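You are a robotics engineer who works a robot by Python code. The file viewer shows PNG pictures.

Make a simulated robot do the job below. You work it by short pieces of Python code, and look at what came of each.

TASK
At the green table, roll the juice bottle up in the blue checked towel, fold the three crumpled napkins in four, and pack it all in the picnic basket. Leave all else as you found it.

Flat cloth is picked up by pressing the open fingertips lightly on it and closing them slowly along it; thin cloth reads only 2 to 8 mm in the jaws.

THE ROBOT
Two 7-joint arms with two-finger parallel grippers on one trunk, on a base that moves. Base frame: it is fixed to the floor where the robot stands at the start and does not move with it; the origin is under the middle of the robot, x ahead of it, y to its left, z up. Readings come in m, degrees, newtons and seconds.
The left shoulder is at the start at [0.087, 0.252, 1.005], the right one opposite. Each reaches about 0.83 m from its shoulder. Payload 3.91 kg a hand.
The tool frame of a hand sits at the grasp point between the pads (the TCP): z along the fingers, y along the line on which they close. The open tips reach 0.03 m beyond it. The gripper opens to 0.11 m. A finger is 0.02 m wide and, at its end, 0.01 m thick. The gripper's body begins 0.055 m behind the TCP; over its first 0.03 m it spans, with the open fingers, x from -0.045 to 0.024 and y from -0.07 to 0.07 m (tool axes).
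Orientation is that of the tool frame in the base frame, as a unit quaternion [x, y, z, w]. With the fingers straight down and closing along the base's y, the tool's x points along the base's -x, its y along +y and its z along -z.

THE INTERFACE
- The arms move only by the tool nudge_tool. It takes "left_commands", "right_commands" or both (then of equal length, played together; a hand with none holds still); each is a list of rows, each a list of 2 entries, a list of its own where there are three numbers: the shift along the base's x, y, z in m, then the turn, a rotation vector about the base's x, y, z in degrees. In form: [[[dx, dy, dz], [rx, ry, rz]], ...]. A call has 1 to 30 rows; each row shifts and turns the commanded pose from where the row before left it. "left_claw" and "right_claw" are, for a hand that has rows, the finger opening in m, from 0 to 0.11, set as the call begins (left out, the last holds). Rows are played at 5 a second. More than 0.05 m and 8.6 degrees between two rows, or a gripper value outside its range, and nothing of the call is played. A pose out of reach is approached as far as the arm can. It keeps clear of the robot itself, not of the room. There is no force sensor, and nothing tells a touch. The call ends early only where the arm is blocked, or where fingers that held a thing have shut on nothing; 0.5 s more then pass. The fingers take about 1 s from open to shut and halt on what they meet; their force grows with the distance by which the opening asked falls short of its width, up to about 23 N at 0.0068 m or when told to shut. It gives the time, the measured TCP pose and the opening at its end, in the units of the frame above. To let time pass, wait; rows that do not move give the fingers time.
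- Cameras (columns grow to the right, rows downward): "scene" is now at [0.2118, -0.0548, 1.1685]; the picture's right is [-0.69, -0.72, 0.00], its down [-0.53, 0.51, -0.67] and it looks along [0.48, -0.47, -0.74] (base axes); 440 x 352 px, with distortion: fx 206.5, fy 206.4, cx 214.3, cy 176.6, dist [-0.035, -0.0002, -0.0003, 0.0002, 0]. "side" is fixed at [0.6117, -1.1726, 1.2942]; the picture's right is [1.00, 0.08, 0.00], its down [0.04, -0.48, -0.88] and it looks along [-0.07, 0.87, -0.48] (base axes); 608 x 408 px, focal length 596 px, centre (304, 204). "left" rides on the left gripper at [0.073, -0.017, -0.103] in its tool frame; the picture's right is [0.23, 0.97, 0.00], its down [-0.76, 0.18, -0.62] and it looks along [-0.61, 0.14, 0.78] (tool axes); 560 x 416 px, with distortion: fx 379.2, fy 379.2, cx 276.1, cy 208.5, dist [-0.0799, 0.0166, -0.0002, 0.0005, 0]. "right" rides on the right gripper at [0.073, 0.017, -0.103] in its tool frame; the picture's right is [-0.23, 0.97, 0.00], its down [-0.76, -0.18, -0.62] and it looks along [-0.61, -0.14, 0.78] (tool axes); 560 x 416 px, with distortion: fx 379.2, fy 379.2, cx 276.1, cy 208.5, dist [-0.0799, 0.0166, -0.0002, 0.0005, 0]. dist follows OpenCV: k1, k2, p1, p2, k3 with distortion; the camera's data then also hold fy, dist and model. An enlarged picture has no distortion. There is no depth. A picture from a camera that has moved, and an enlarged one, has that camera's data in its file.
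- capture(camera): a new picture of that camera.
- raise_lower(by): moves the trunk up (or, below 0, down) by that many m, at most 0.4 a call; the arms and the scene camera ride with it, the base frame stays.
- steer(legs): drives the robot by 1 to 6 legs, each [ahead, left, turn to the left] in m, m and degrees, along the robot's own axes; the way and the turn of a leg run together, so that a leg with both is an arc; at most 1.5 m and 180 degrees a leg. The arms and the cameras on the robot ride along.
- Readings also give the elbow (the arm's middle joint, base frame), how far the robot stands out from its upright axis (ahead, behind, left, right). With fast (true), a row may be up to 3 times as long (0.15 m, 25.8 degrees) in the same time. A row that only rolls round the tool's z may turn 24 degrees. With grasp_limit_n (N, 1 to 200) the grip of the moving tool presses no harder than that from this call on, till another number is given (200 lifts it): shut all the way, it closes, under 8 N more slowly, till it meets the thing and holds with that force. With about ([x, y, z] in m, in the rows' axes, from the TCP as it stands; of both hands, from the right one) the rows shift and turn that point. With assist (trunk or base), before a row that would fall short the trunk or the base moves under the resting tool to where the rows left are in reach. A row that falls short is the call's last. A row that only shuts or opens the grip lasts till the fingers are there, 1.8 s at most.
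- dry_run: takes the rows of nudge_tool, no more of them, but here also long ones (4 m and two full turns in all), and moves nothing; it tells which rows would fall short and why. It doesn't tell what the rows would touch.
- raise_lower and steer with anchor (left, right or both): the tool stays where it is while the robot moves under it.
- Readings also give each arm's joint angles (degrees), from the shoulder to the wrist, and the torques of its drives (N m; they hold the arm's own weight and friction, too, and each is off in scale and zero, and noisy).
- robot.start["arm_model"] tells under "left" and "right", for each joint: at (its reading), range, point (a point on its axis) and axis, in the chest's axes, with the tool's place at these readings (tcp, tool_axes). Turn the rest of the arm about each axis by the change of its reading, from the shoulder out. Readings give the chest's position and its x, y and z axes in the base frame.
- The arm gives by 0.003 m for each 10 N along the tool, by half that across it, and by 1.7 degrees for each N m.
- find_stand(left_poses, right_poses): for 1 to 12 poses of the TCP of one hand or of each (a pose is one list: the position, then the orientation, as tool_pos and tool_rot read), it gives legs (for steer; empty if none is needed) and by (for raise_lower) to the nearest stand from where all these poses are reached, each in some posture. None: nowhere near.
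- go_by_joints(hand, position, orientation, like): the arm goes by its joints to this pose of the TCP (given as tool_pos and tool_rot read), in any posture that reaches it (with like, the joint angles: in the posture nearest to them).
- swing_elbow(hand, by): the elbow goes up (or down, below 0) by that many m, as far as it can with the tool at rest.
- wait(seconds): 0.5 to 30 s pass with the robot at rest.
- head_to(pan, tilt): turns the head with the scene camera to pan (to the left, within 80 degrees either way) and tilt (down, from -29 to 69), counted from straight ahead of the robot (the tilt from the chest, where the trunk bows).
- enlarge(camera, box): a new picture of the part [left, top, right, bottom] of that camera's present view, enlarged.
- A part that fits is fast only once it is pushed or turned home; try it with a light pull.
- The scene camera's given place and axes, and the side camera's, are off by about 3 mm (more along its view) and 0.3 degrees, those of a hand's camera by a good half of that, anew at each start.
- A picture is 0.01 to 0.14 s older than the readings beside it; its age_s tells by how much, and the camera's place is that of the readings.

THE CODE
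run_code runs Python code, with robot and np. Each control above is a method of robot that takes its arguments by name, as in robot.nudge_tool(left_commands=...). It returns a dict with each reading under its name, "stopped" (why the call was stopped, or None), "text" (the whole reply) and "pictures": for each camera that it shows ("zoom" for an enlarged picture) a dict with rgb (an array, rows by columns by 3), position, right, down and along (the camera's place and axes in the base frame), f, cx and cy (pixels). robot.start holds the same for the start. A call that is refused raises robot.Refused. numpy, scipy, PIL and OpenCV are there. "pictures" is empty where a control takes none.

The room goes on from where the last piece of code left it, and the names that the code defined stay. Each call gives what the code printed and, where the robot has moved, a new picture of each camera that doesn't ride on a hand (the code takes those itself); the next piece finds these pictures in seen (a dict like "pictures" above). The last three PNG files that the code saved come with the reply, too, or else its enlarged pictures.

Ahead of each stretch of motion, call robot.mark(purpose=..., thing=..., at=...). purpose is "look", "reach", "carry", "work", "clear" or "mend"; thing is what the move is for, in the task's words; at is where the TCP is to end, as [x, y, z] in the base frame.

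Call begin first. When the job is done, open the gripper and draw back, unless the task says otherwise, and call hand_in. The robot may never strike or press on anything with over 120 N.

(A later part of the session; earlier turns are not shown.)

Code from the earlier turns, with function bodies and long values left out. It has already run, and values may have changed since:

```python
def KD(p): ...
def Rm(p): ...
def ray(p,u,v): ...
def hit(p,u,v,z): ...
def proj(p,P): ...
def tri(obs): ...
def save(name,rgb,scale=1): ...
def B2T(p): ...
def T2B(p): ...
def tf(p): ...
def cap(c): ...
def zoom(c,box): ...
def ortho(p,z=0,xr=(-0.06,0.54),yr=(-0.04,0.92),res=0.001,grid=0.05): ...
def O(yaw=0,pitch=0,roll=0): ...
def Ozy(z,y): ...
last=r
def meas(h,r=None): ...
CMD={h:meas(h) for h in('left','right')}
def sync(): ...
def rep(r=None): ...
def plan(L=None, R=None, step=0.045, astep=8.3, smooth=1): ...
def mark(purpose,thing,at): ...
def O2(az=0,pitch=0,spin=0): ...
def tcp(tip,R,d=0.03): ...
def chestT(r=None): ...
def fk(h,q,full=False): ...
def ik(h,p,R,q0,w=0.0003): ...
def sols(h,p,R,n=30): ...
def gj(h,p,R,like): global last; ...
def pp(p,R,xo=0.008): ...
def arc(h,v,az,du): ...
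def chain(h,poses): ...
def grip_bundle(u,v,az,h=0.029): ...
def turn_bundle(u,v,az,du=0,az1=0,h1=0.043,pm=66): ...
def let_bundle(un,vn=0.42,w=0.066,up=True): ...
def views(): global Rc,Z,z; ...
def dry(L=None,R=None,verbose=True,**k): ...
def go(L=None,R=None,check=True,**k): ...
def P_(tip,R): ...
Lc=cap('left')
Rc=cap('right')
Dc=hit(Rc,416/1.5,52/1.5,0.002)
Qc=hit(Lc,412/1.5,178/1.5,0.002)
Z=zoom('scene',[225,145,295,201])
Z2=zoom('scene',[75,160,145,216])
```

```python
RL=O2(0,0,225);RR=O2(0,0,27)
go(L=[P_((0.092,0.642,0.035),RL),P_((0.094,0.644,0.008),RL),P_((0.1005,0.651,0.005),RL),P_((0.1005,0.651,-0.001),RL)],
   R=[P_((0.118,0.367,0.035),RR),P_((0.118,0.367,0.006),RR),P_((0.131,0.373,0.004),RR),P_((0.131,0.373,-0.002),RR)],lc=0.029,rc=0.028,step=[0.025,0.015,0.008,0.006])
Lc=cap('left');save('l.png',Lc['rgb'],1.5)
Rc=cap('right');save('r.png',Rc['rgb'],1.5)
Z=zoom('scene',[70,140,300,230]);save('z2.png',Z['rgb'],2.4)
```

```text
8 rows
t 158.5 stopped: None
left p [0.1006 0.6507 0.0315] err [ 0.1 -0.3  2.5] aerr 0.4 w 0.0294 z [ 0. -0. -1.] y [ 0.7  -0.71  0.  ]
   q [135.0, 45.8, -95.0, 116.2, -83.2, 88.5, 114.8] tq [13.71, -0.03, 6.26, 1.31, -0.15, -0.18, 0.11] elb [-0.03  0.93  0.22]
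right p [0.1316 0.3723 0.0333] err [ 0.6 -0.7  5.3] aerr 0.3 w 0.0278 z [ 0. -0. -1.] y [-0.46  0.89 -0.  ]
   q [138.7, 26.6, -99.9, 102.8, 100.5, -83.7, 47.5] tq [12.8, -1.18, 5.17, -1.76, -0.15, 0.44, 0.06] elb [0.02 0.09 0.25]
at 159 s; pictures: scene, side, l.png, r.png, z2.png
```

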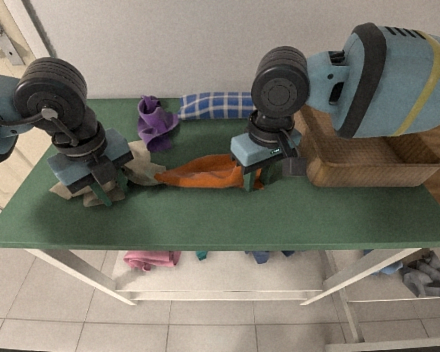

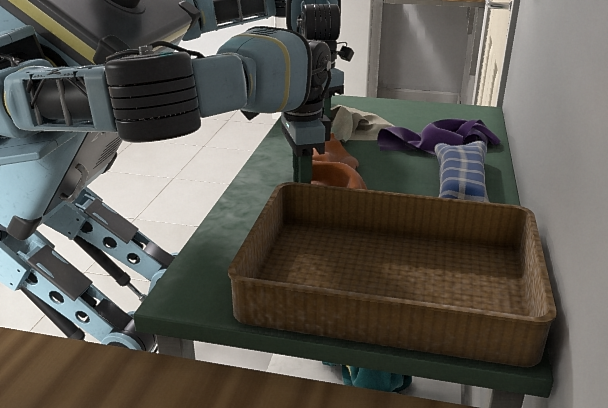

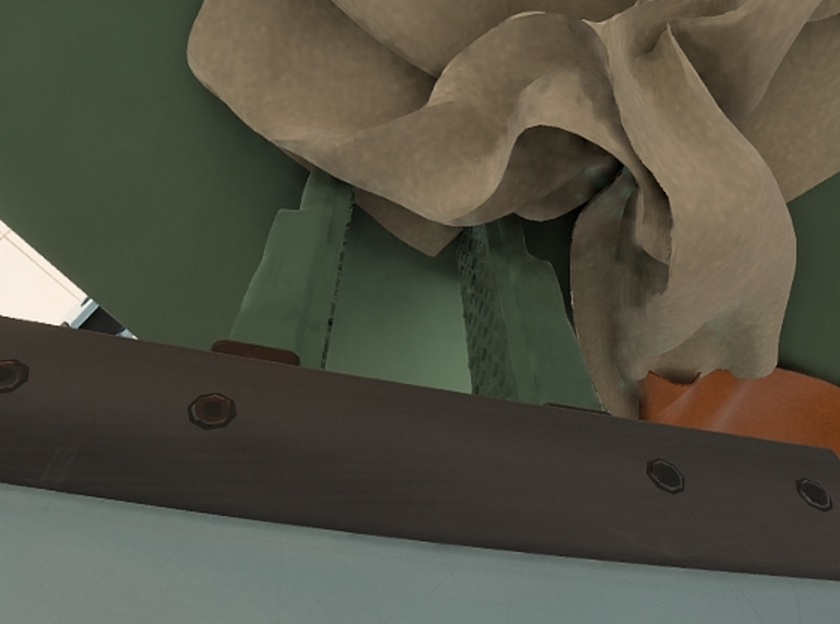

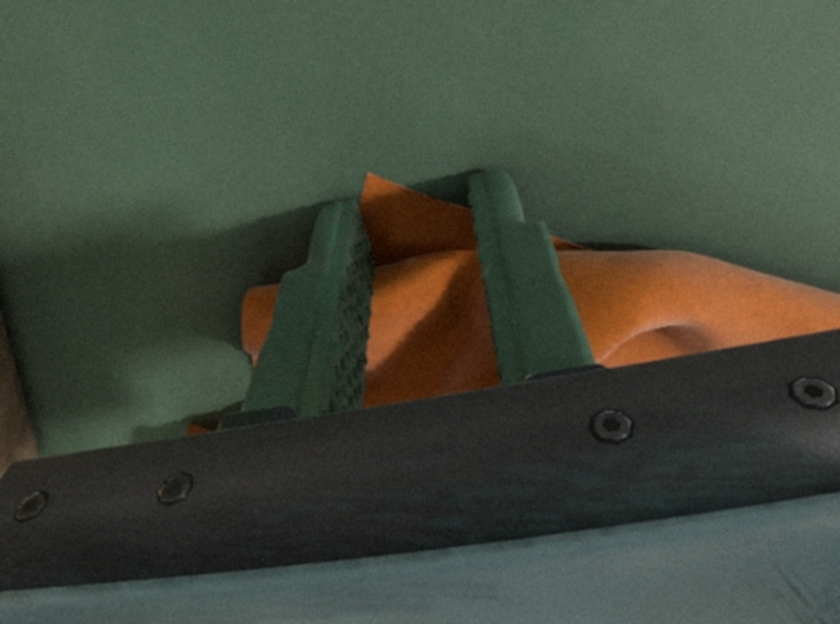

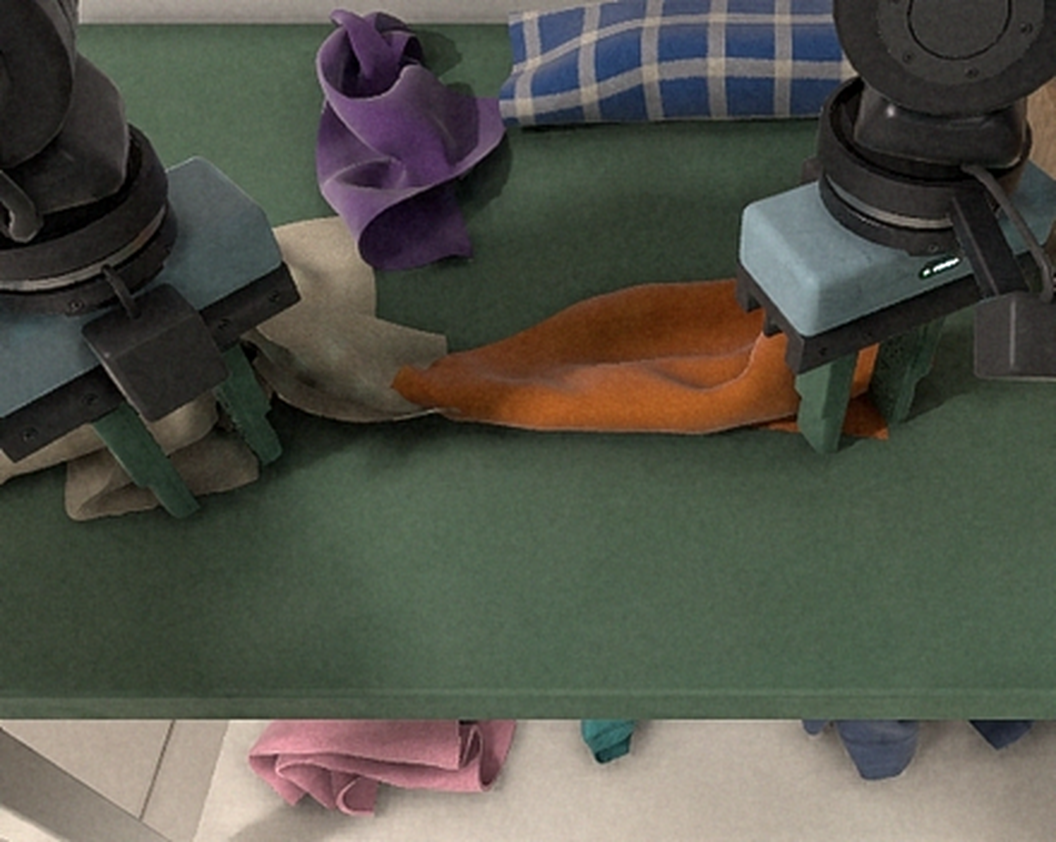

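```python
mark('work','orange napkin',CMD['right'][0])
go(L=[(CMD['left'][0]+[-0.002,-0.002,0],None)],R=[(CMD['right'][0]+[-0.005,-0.002,0.002],None)],lc=0.0,rc=0.0,grasp_limit_n=7.5,quiet=True)
go(L=[None],R=[None],lc=0.0,rc=0.0,grasp_limit_n=20)
Lc=cap('left');save('l.png',Lc['rgb'],1.5)
Rc=cap('right');save('r.png',Rc['rgb'],1.5)
Z=zoom('scene',[70,140,300,230]);save('z2.png',Z['rgb'],2.4)
```

```text
1 rows
t 160.6 stopped: None
left p [0.0986 0.648  0.0314] err [ 0.1 -1.   2.4] aerr 0.3 w 0.0 z [ 0. -0. -1.] y [ 0.71 -0.71  0.  ]
   q [135.0, 45.5, -94.9, 116.8, -83.4, 88.6, 115.9] tq [14.3, 1.09, 6.87, 1.15, -0.26, -0.19, 0.18] elb [-0.03  0.93  0.23]
right p [0.1275 0.3703 0.0334] err [ 1.5 -0.7  3.4] aerr 0.4 w 0.0018 z [ 0.01  0.   -1.  ] y [-0.46  0.89  0.  ]
   q [138.7, 27.4, -99.7, 104.2, 100.4, -83.5, 48.1] tq [13.22, 0.43, 5.61, -1.27, 0.22, -0.21, 0.03] elb [0.02 0.08 0.25]
at 161 s; pictures: scene, side, l.png, r.png, z2.png
```

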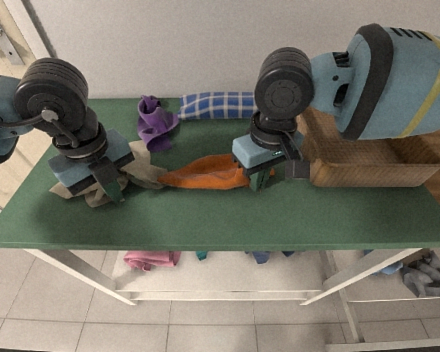

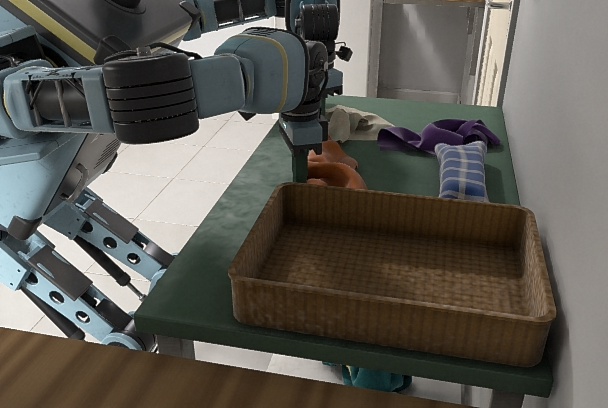

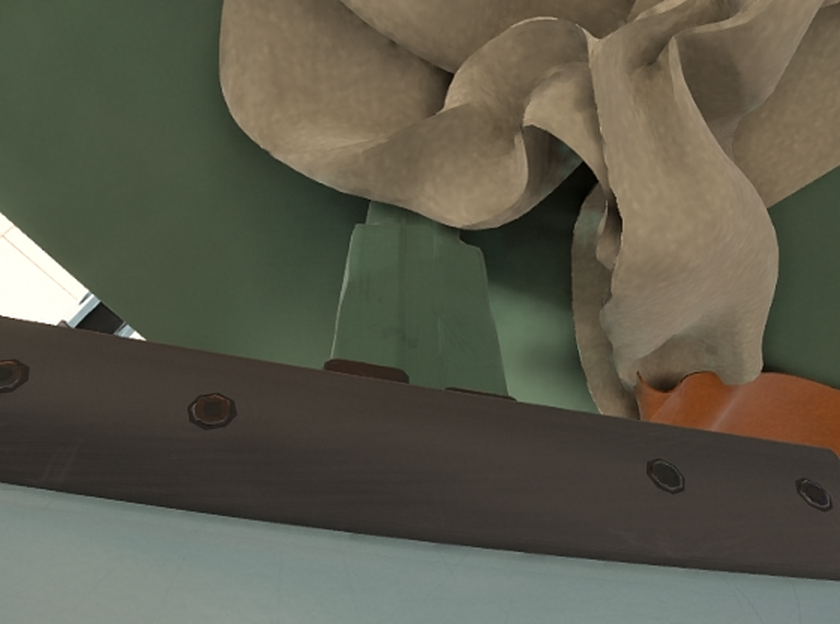

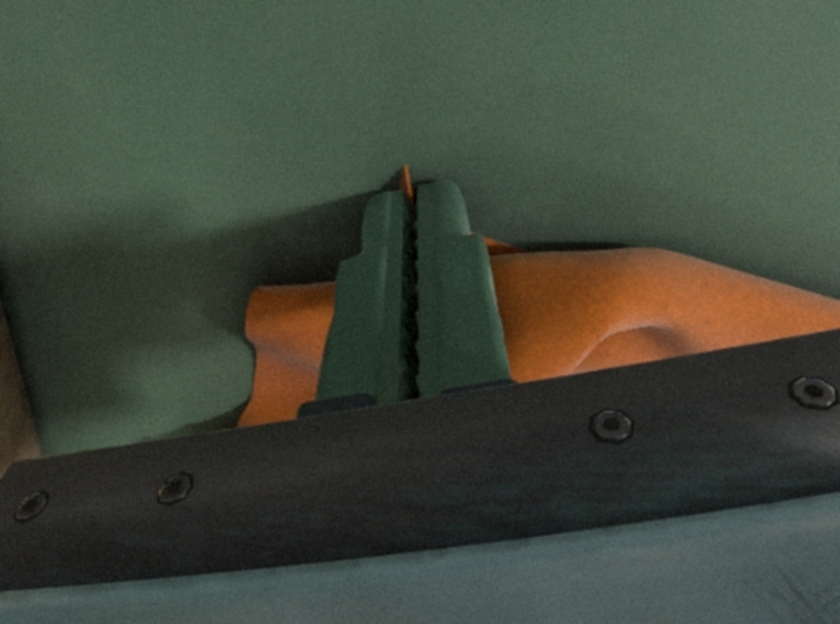

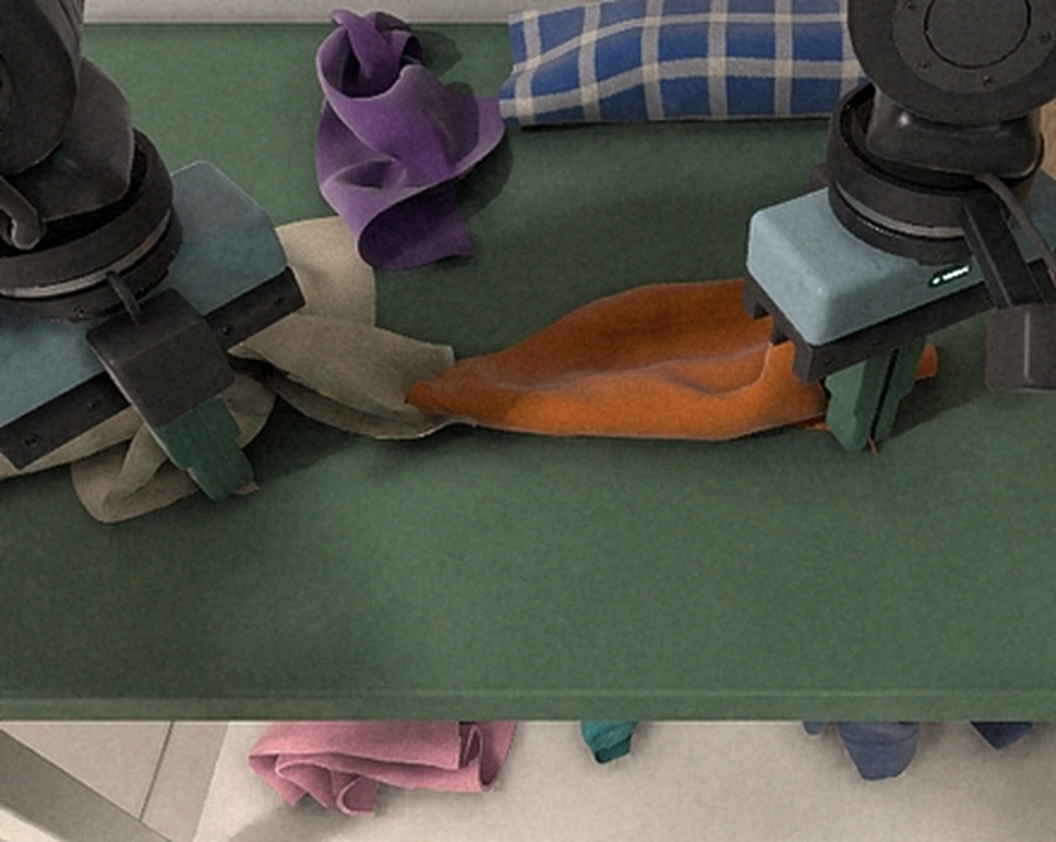

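```python
mark('mend','beige napkin',tcp((0.075,0.645,0.02),RL))
go(L=[P_((0.066,0.632,-0.0015),RL)],step=0.012,quiet=True)
go(L=[P_((0.067,0.633,0.012),RL),P_((0.075,0.642,0.035),RL)],lc=0.03,step=0.012)
Lc=cap('left');save('l.png',Lc['rgb'],1.5)
save('o.png',ortho(Lc,z=0.002,xr=(0.02,0.16),yr=(0.58,0.72),res=0.0002,grid=0.02))
Z2=zoom('scene',[70,165,150,229]);save('z3.png',Z2['rgb'],2)
```

```text
5 rows
t 163.1 stopped: None
left p [0.0755 0.6415 0.066 ] err [ 0.5 -0.5  1. ] aerr 0.3 w 0.0299 z [ 0.  0. -1.] y [ 0.7  -0.71  0.  ]
   q [138.9, 45.7, -92.9, 120.3, -78.5, 91.1, 119.3] tq [15.05, -0.1, 7.78, -0.31, -0.24, -0.17, 0.1] elb [-0.03  0.93  0.24]
right p [0.1275 0.3703 0.0334] err [ 1.5 -0.7  3.4] aerr 0.4 w 0.0018 z [ 0.    0.01 -1.  ] y [-0.46  0.89  0.  ]
   q [138.6, 27.4, -99.7, 104.2, 100.3, -83.4, 48.1] tq [13.65, -0.25, 5.63, -1.48, 0.19, -0.32, 0.05] elb [0.02 0.08 0.25]
at 163 s; pictures: scene, side, l.png, o.png, z3.png
```

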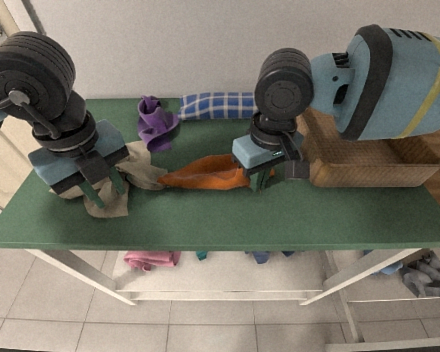

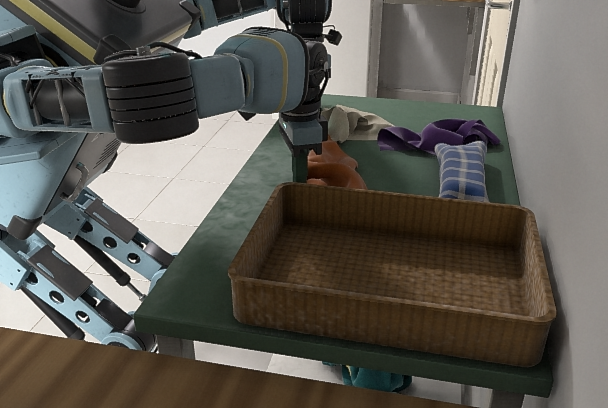

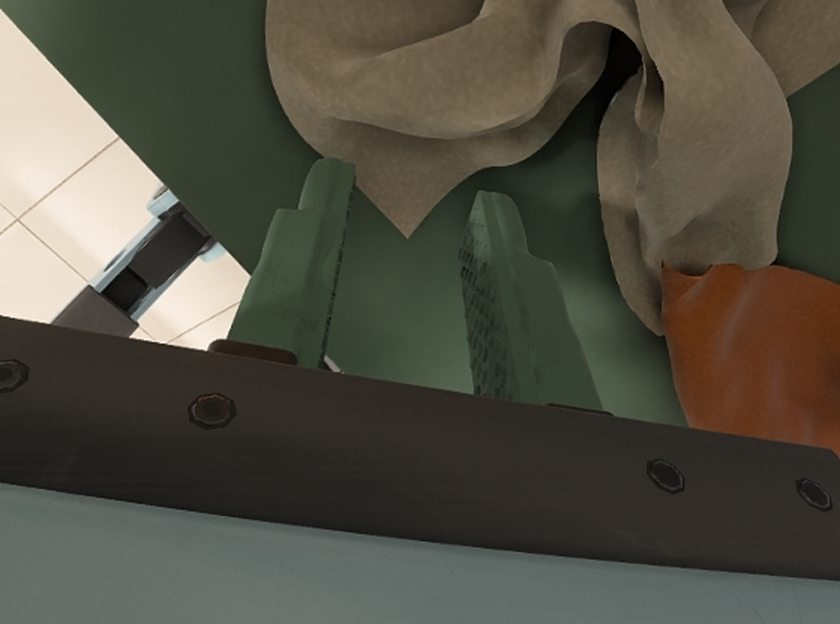

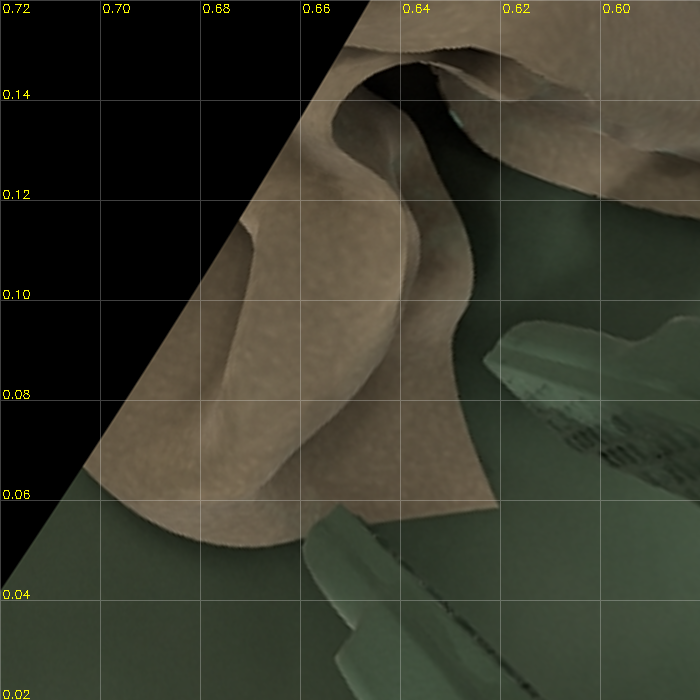

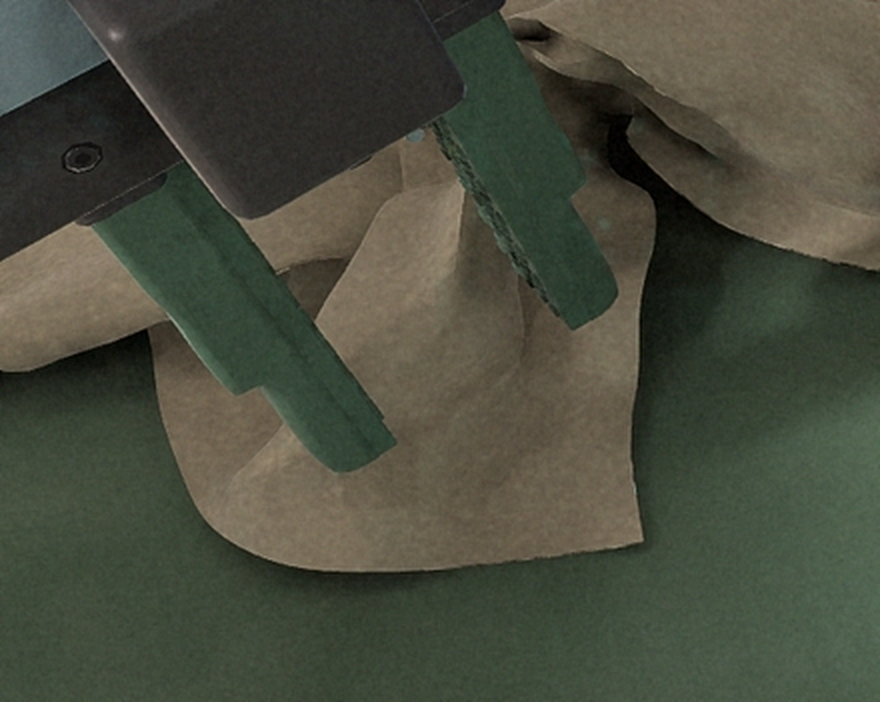

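```python
RL=O2(0,0,235)
go(L=[P_((0.0725,0.642,0.012),RL),P_((0.0735,0.6435,-0.0015),RL)],step=[0.015,0.007],quiet=True)
go(L=[None],lc=0.0,grasp_limit_n=7.5)
Lc=cap('left');save('l.png',Lc['rgb'],1.5)
Z2=zoom('scene',[70,165,150,229]);save('z3.png',Z2['rgb'],2)
```

```text
1 rows
t 169.4 stopped: None
left p [0.0746 0.6427 0.0314] err [ 1.1 -0.8  2.9] aerr 0.4 w 0.0007 z [ 0.01  0.   -1.  ] y [ 0.82 -0.57  0.  ]
   q [135.5, 46.2, -95.1, 121.7, -83.3, 88.3, 130.3] tq [12.58, -0.3, 5.44, 0.59, -0.11, -0.2, 0.17] elb [-0.03  0.93  0.23]
right p [0.1275 0.3702 0.0334] err [ 1.5 -0.8  3.4] aerr 0.4 w 0.0018 z [ 0.    0.01 -1.  ] y [-0.46  0.89  0.  ]
   q [138.5, 27.4, -99.7, 104.1, 100.3, -83.3, 48.1] tq [13.72, 0.08, 5.35, -1.48, 0.23, -0.36, 0.06] elb [0.02 0.08 0.25]
at 169 s; pictures: scene, side, l.png, z3.png
```

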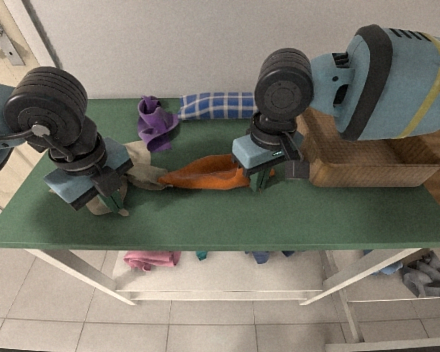

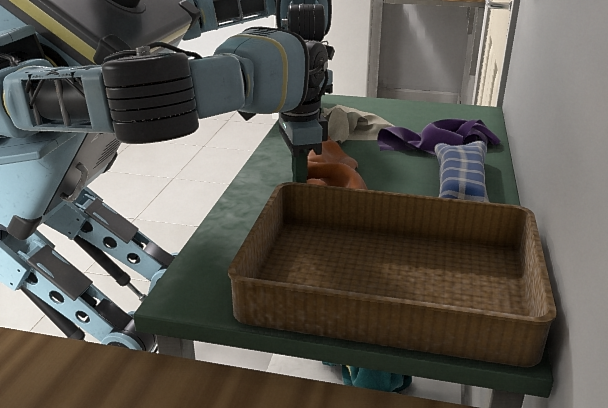

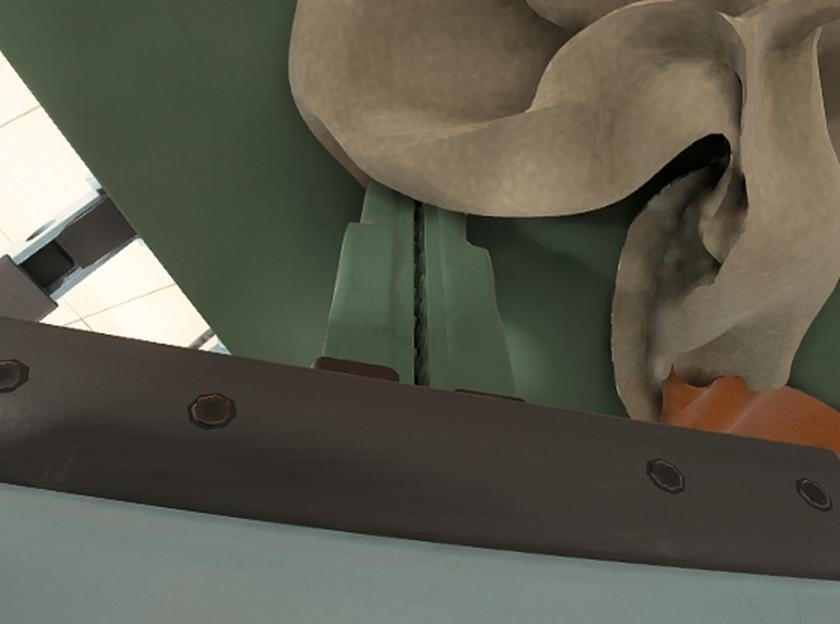

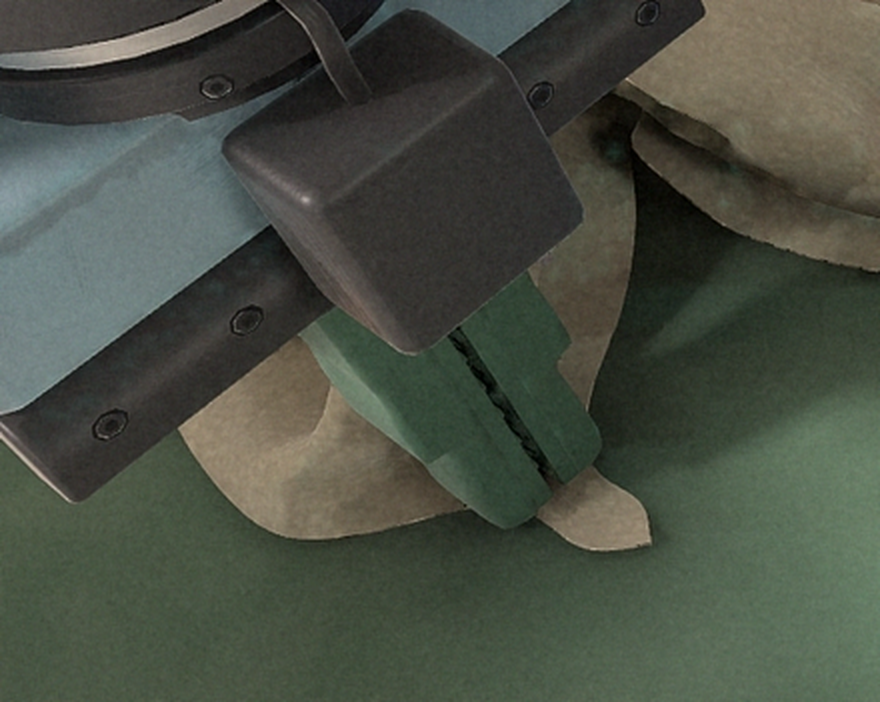

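```python
mark('work','beige napkin',tcp((0.06,0.73,0.09),O2(0,0,165)))
go(L=[P_((0.07,0.65,0.03),O2(0,0,225)),P_((0.06,0.72,0.09),O2(0,0,170))],R=[P_((0.12,0.368,0.03),O2(0,0,30)),P_((0.07,0.36,0.09),O2(0,0,45))],lc=0.0,rc=0.0,grasp_limit_n=20,step=0.02)
Z=zoom('scene',[0,60,330,270]);save('z2.png',Z['rgb'],2.4)
Lc=cap('left');save('l.png',Lc['rgb'],1.5)
z=zoom('side',[240,50,460,197]);save('z.png',z['rgb'],1.5)
```

```text
9 rows
t 172.4 stopped: None
left p [0.0606 0.7193 0.1207] err [ 0.6 -0.7  0.7] aerr 0.3 w 0.0 z [ 0.  0. -1.] y [-0.18 -0.98 -0.  ]
   q [141.9, 58.5, -85.9, 121.9, -73.1, 100.6, 55.1] tq [13.23, -0.99, 6.74, -0.61, -0.19, -0.08, 0.07] elb [-0.09  0.98  0.25]
right p [0.0709 0.3598 0.1201] err [ 0.9 -0.2  0.1] aerr 0.3 w 0.0018 z [-0. -0. -1.] y [-0.71  0.7   0.  ]
   q [146.1, 31.3, -91.7, 112.9, 109.9, -91.6, 36.5] tq [14.95, -0.72, 8.07, -3.62, 0.09, -0.07, 0.06] elb [-0.    0.06  0.29]
at 172 s; pictures: scene, side, z2.png, l.png, z.png
```

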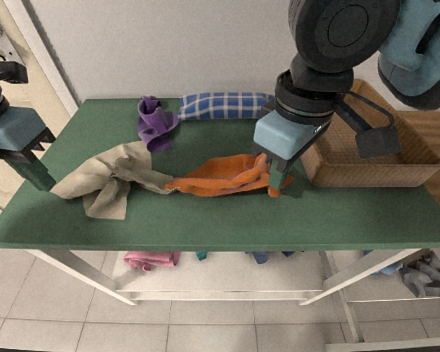

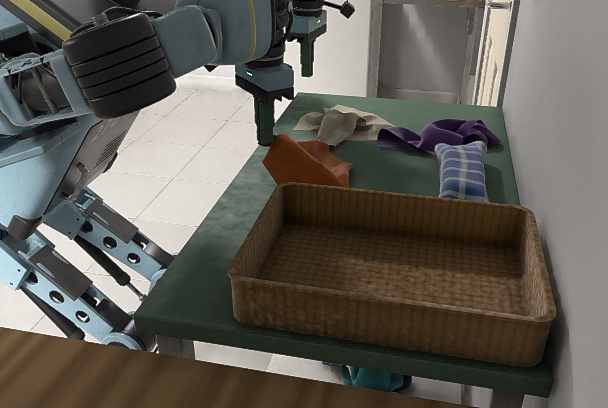

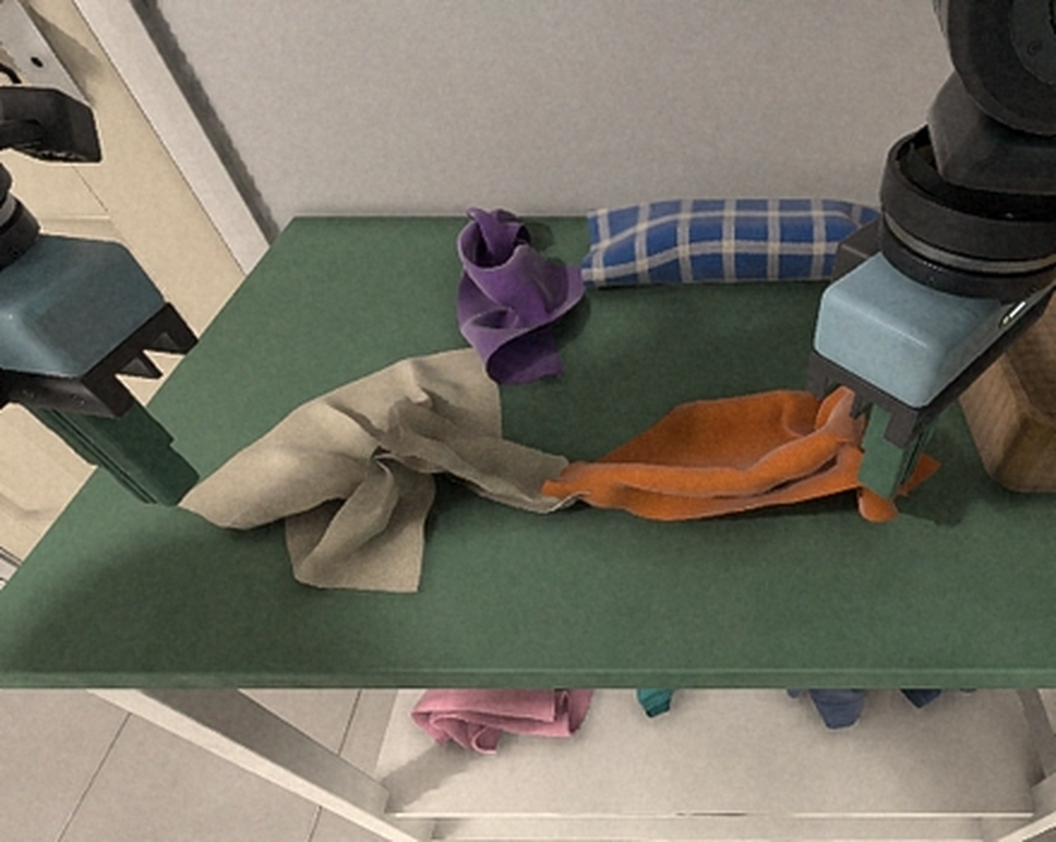

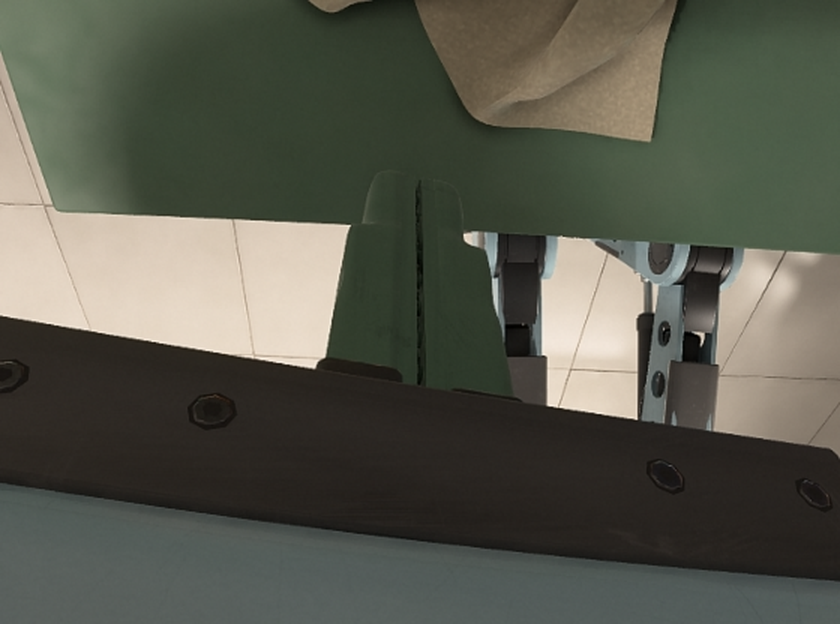

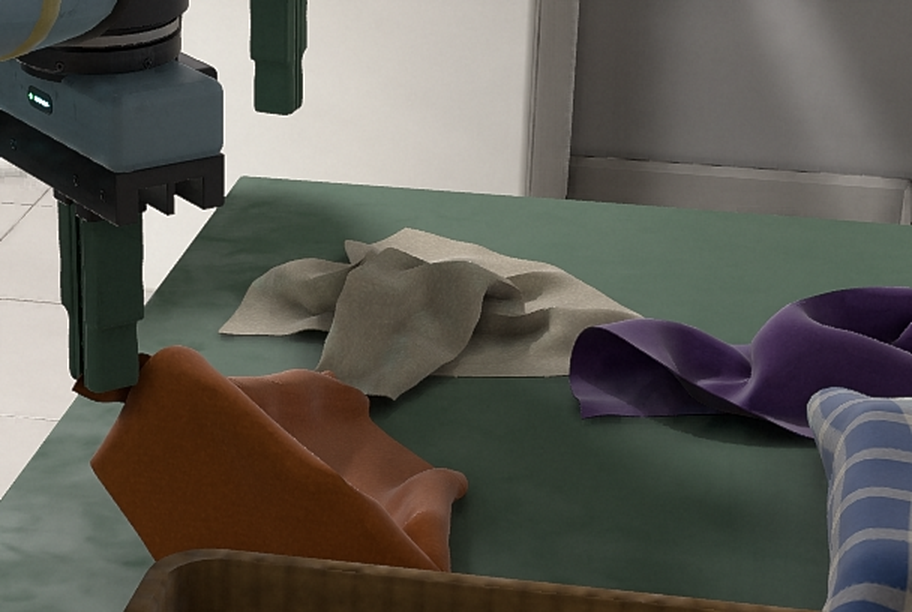

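```python
print(hit(Lc,652/1.5,142/1.5,0.002))
save('o.png',ortho(Lc,z=0.002,xr=(0.02,0.16),yr=(0.58,0.72),res=0.0002,grid=0.02))
Z2=zoom('scene',[70,165,150,229]);save('z3.png',Z2['rgb'],2)
Rc=cap('right');save('r.png',Rc['rgb'],1.5)
for h,c in(('left',Lc),('right',Rc)):
    p,R=meas(h);M=R.as_matrix();print(h,proj(c,p+0.03*M[:,2]+0.01*M[:,0])*1.5)
```

```text
[0.0522 0.6214 0.002 ]
left [[425.3544 181.3137]]
right [[404.5339 187.8685]]
at 172 s; pictures: o.png, z3.png, r.png
```

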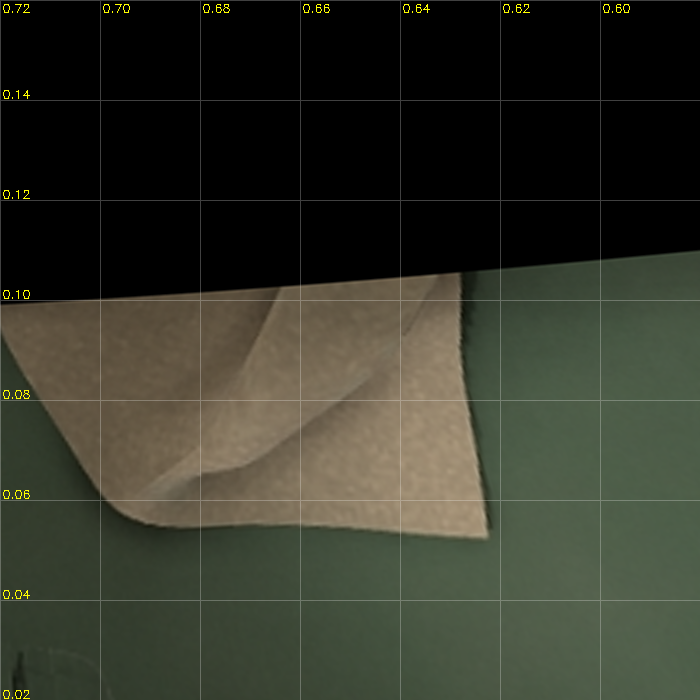

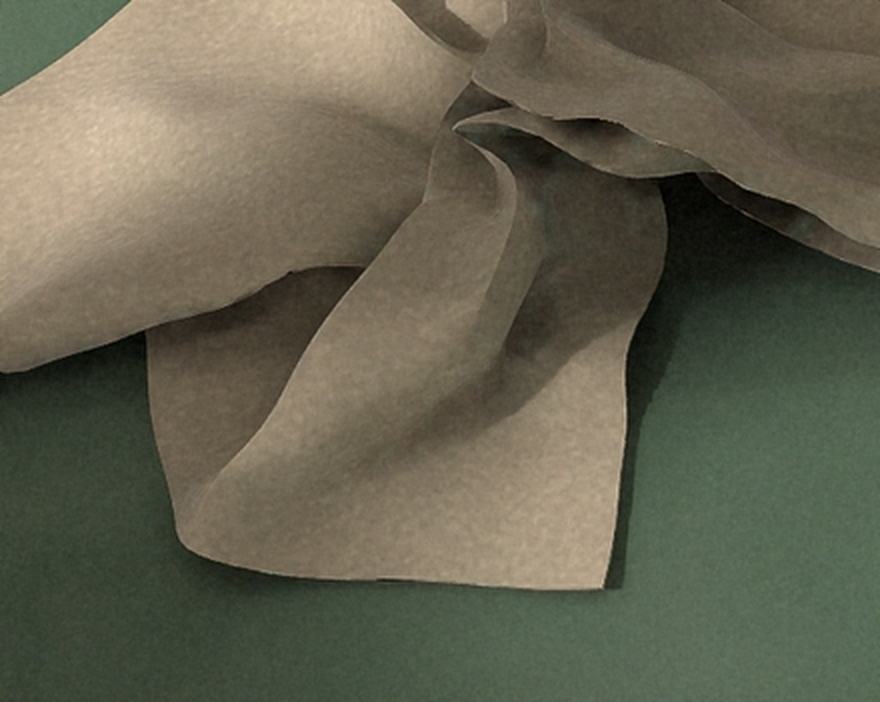

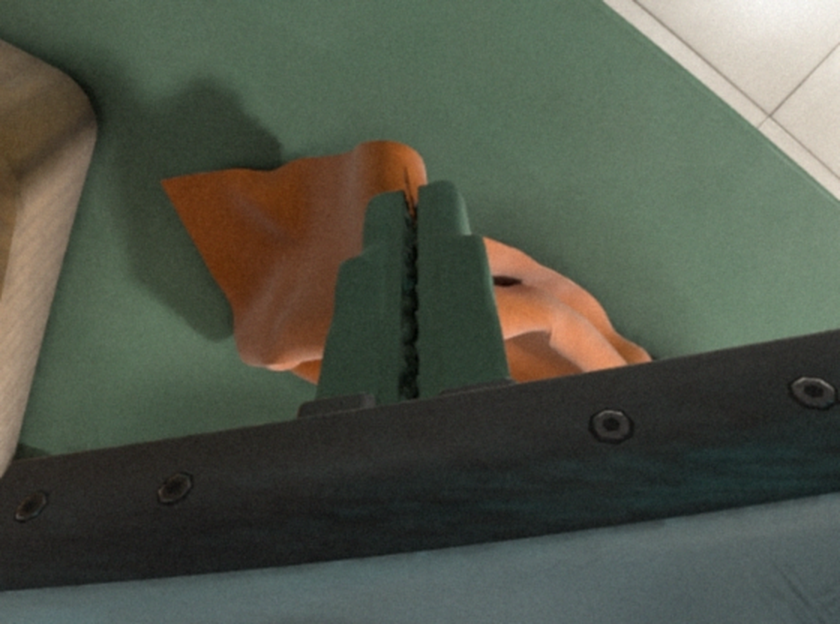

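```python
RL=O2(0,0,227)
mark('mend','beige napkin',tcp((0.075,0.6466,0),RL))
go(L=[P_((0.068,0.655,0.05),O2(0,0,215)),P_((0.073,0.645,0.012),RL),P_((0.0755,0.647,-0.001),RL)],lc=0.047,step=[0.03,0.02,0.007],quiet=True)
go(L=[None],lc=0.0,grasp_limit_n=7.5)
Lc=cap('left');save('l.png',Lc['rgb'],1.5)
Z2=zoom('scene',[70,165,150,229]);save('z3.png',Z2['rgb'],2)
z=zoom('side',[270,90,350,144]);save('z.png',z['rgb'],1.5)
```

```text
1 rows
t 178.1 stopped: None
left p [0.0769 0.6463 0.0314] err [ 1.4 -0.7  2.4] aerr 0.1 w 0.009 z [ 0. -0. -1.] y [ 0.73 -0.68  0.  ]
   q [136.3, 46.8, -95.9, 121.4, -82.7, 87.7, 120.9] tq [12.32, -0.83, 5.82, 0.9, 0.11, -0.05, 0.13] elb [-0.04  0.93  0.23]
right p [0.0708 0.3595 0.1202] err [ 0.8 -0.5  0.2] aerr 0.1 w 0.0018 z [-0. -0. -1.] y [-0.71  0.71  0.  ]
   q [147.1, 31.3, -92.5, 112.9, 110.5, -91.0, 36.3] tq [15.01, -0.14, 7.55, -3.29, 0.06, -0.07, 0.04] elb [-0.    0.06  0.29]
at 178 s; pictures: scene, side, l.png, z3.png, z.png
```

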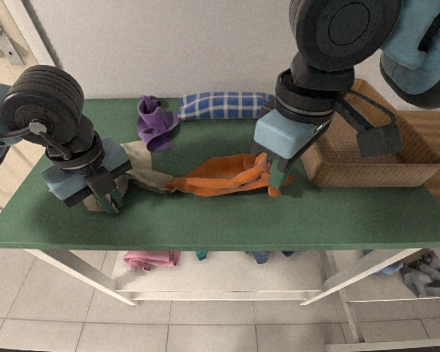

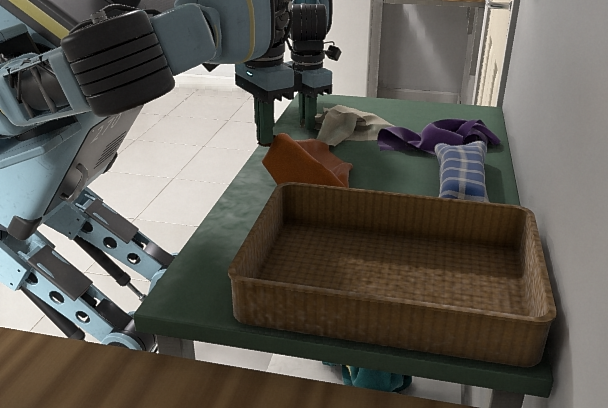

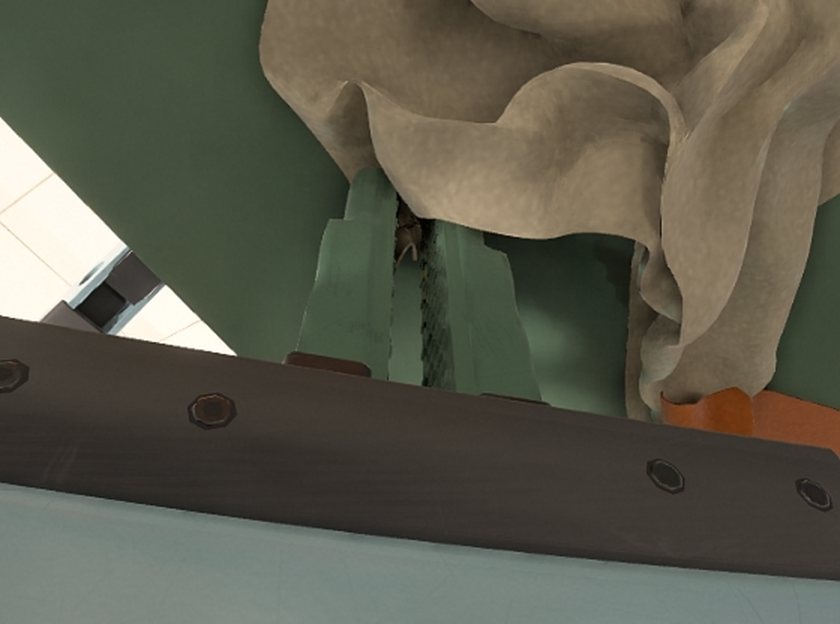

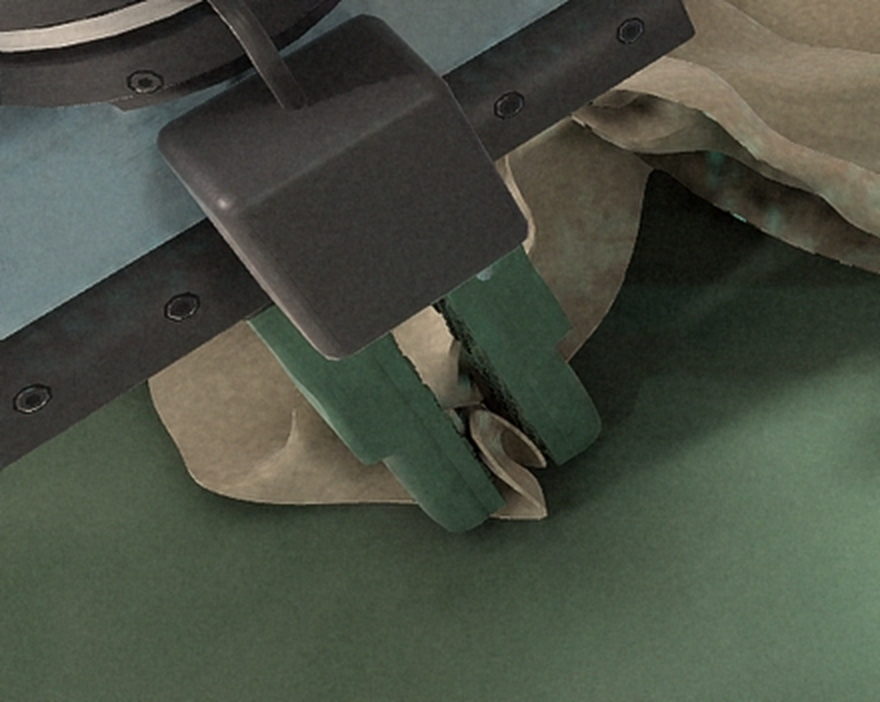

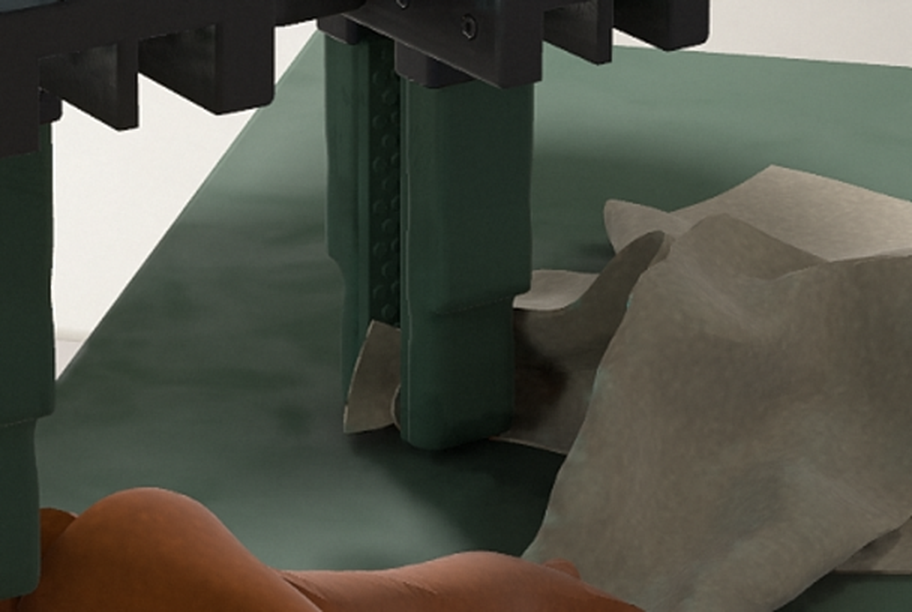

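```python
go(L=[None],lc=0.0,grasp_limit_n=20,quiet=True);print(last['left_grip_width'])
RL=O2(0,12,135);RR=O2(0,12,55)
mark('work','beige napkin',tcp((0.08,0.745,0.26),RL))
go(L=[P_((0.072,0.655,0.035),O2(0,0,215)),P_((0.07,0.70,0.11),O2(0,4,175)),P_((0.08,0.735,0.20),O2(0,9,145)),P_((0.09,0.745,0.26),RL)],
   R=[P_((0.07,0.36,0.10),O2(0,0,45)),P_((0.07,0.36,0.13),O2(0,4,48)),P_((0.08,0.36,0.20),O2(0,9,52)),P_((0.09,0.36,0.26),RR)],step=0.03)
Z=cap('scene');save('z2.png',Z['rgb'],2.4)
z=zoom('side',[200,0,460,200]);save('z.png',z['rgb'],1.5)
```

```text
0.0023
14 rows
t 181.9 stopped: None
left p [0.0837 0.7447 0.2903] err [-0.  -0.3  1. ] aerr 0.6 w 0.0023 z [ 0.21 -0.   -0.98] y [-0.7  -0.7  -0.15]
   q [155.6, 53.3, -74.8, 105.1, -70.3, 114.9, 12.2] tq [13.01, -2.97, 5.68, -1.52, -0.38, -0.29, 0.14] elb [-0.09  0.96  0.3 ]
right p [0.0843 0.3597 0.2886] err [ 0.5 -0.3 -0.7] aerr 0.4 w 0.0018 z [ 0.21  0.   -0.98] y [-0.8   0.57 -0.17]
   q [160.9, 27.6, -82.2, 99.0, 114.1, -104.3, 20.6] tq [14.29, -0.29, 6.81, -4.76, -0.21, -0.08, 0.06] elb [-0.03  0.08  0.37]
at 183 s; pictures: scene, side, z2.png, z.png
```

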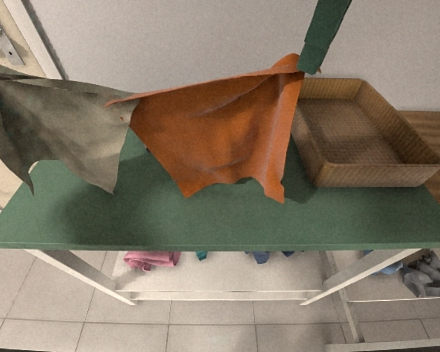

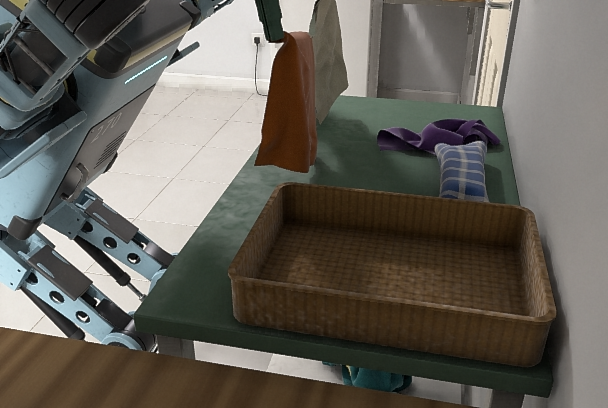

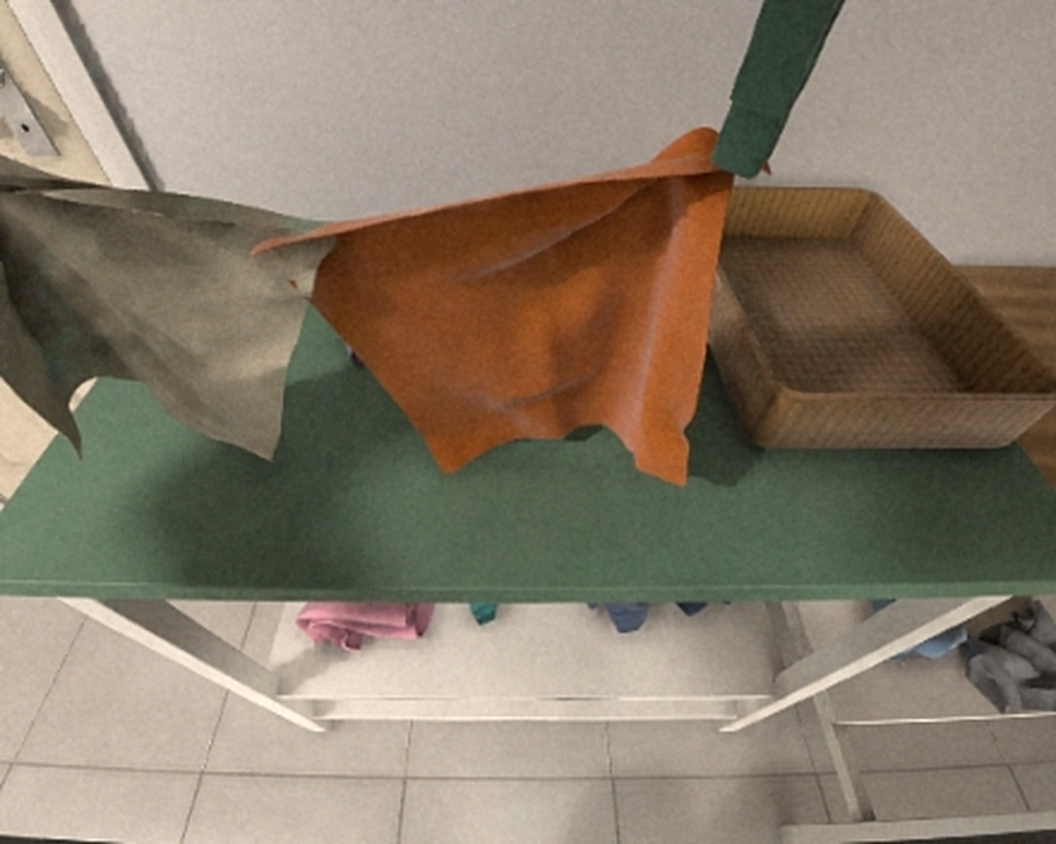

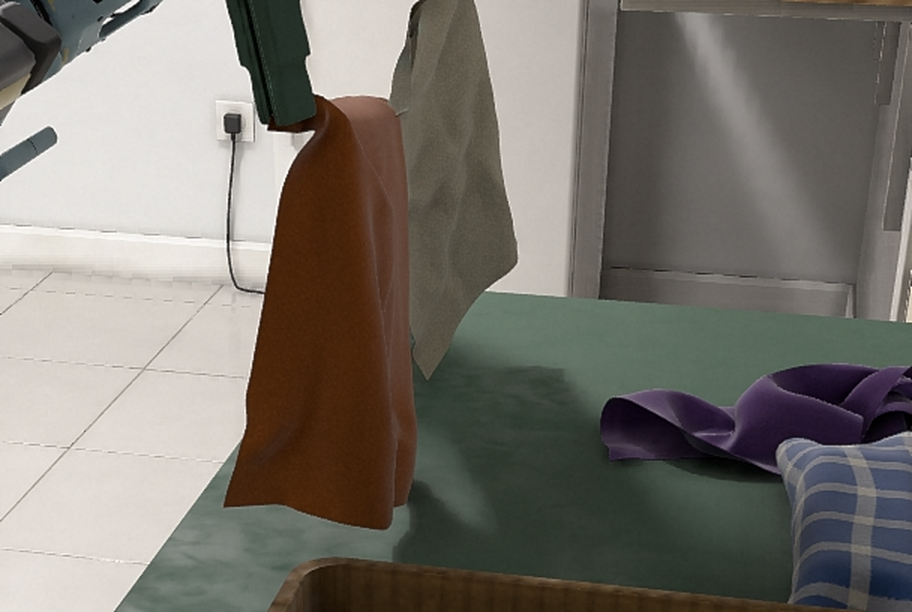

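```python
def pair(u,h,pitch,vl=0.765,vr=0.35,sl=135,sr=55):
    return P_((u,vl,h),O2(0,pitch,sl)),P_((u,vr,h),O2(0,pitch,sr))
seq=[pair(0.03,0.26,18,0.76,0.352),pair(-0.035,0.25,22),pair(-0.04,0.18,20),pair(0.03,0.15,15),pair(0.14,0.11,10),pair(0.24,0.08,10)]
dry(L=[s[0] for s in seq],R=[s[1] for s in seq])
chain('left',[s[0] for s in seq]);chain('right',[s[1] for s in seq])
```

```text
right hand would fall short: row 1, 2, 3, 4, 14 (row 1: the arm would meet the robot's body; short by 0.029 m and 3.0 degrees; another posture of the arm reaches the last pose; with assist the robot looks for a place from which the rows are in reach)
[159  62 -71 119 -66 114  18] e0.000 elb [-0.14  0.99  0.29] wr [-0.04  0.76  0.47]
[164  70 -67 131 -59 113  24] e0.000 elb [-0.18  1.01  0.28] wr [-0.12  0.77  0.45]
[158  77 -71 142 -63 106  25] e0.000 elb [-0.2   1.03  0.25] wr [-0.12  0.77  0.39]
[149  71 -78 132 -74 103  18] e0.000 elb [-0.16  1.02  0.25] wr [-0.03  0.77  0.36]
[141  60 -85 111 -83  99   7] e0.000 elb [-0.1   0.98  0.24] wr [0.1  0.77 0.33]
[137  48 -88  89 -89  93  -5] e0.000 elb [-0.04  0.94  0.23] wr [0.2  0.77 0.3 ]
[ 165   32  -79  114  117 -102   31] e0.000 elb [-0.06  0.06  0.38] wr [-0.04  0.35  0.47]
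[ 170   33  -75  126  122 -100   43] e0.000 elb [-0.08  0.05  0.4 ] wr [-0.12  0.35  0.45]
[164  34 -79 136 117 -93  49] e0.000 elb [-0.06  0.05  0.37] wr [-0.12  0.35  0.39]
[156  35 -86 127 108 -93  38] e0.000 elb [-0.03  0.04  0.34] wr [-0.03  0.35  0.36]
[148  31 -92 106 101 -91  20] e0.000 elb [-0.    0.06  0.3 ] wr [0.1  0.35 0.33]
[142  24 -96  84  96 -88   5] e0.000 elb [0.02 0.1  0.27] wr [0.2  0.35 0.3 ]
at 184 s; pictures: scene, side
```

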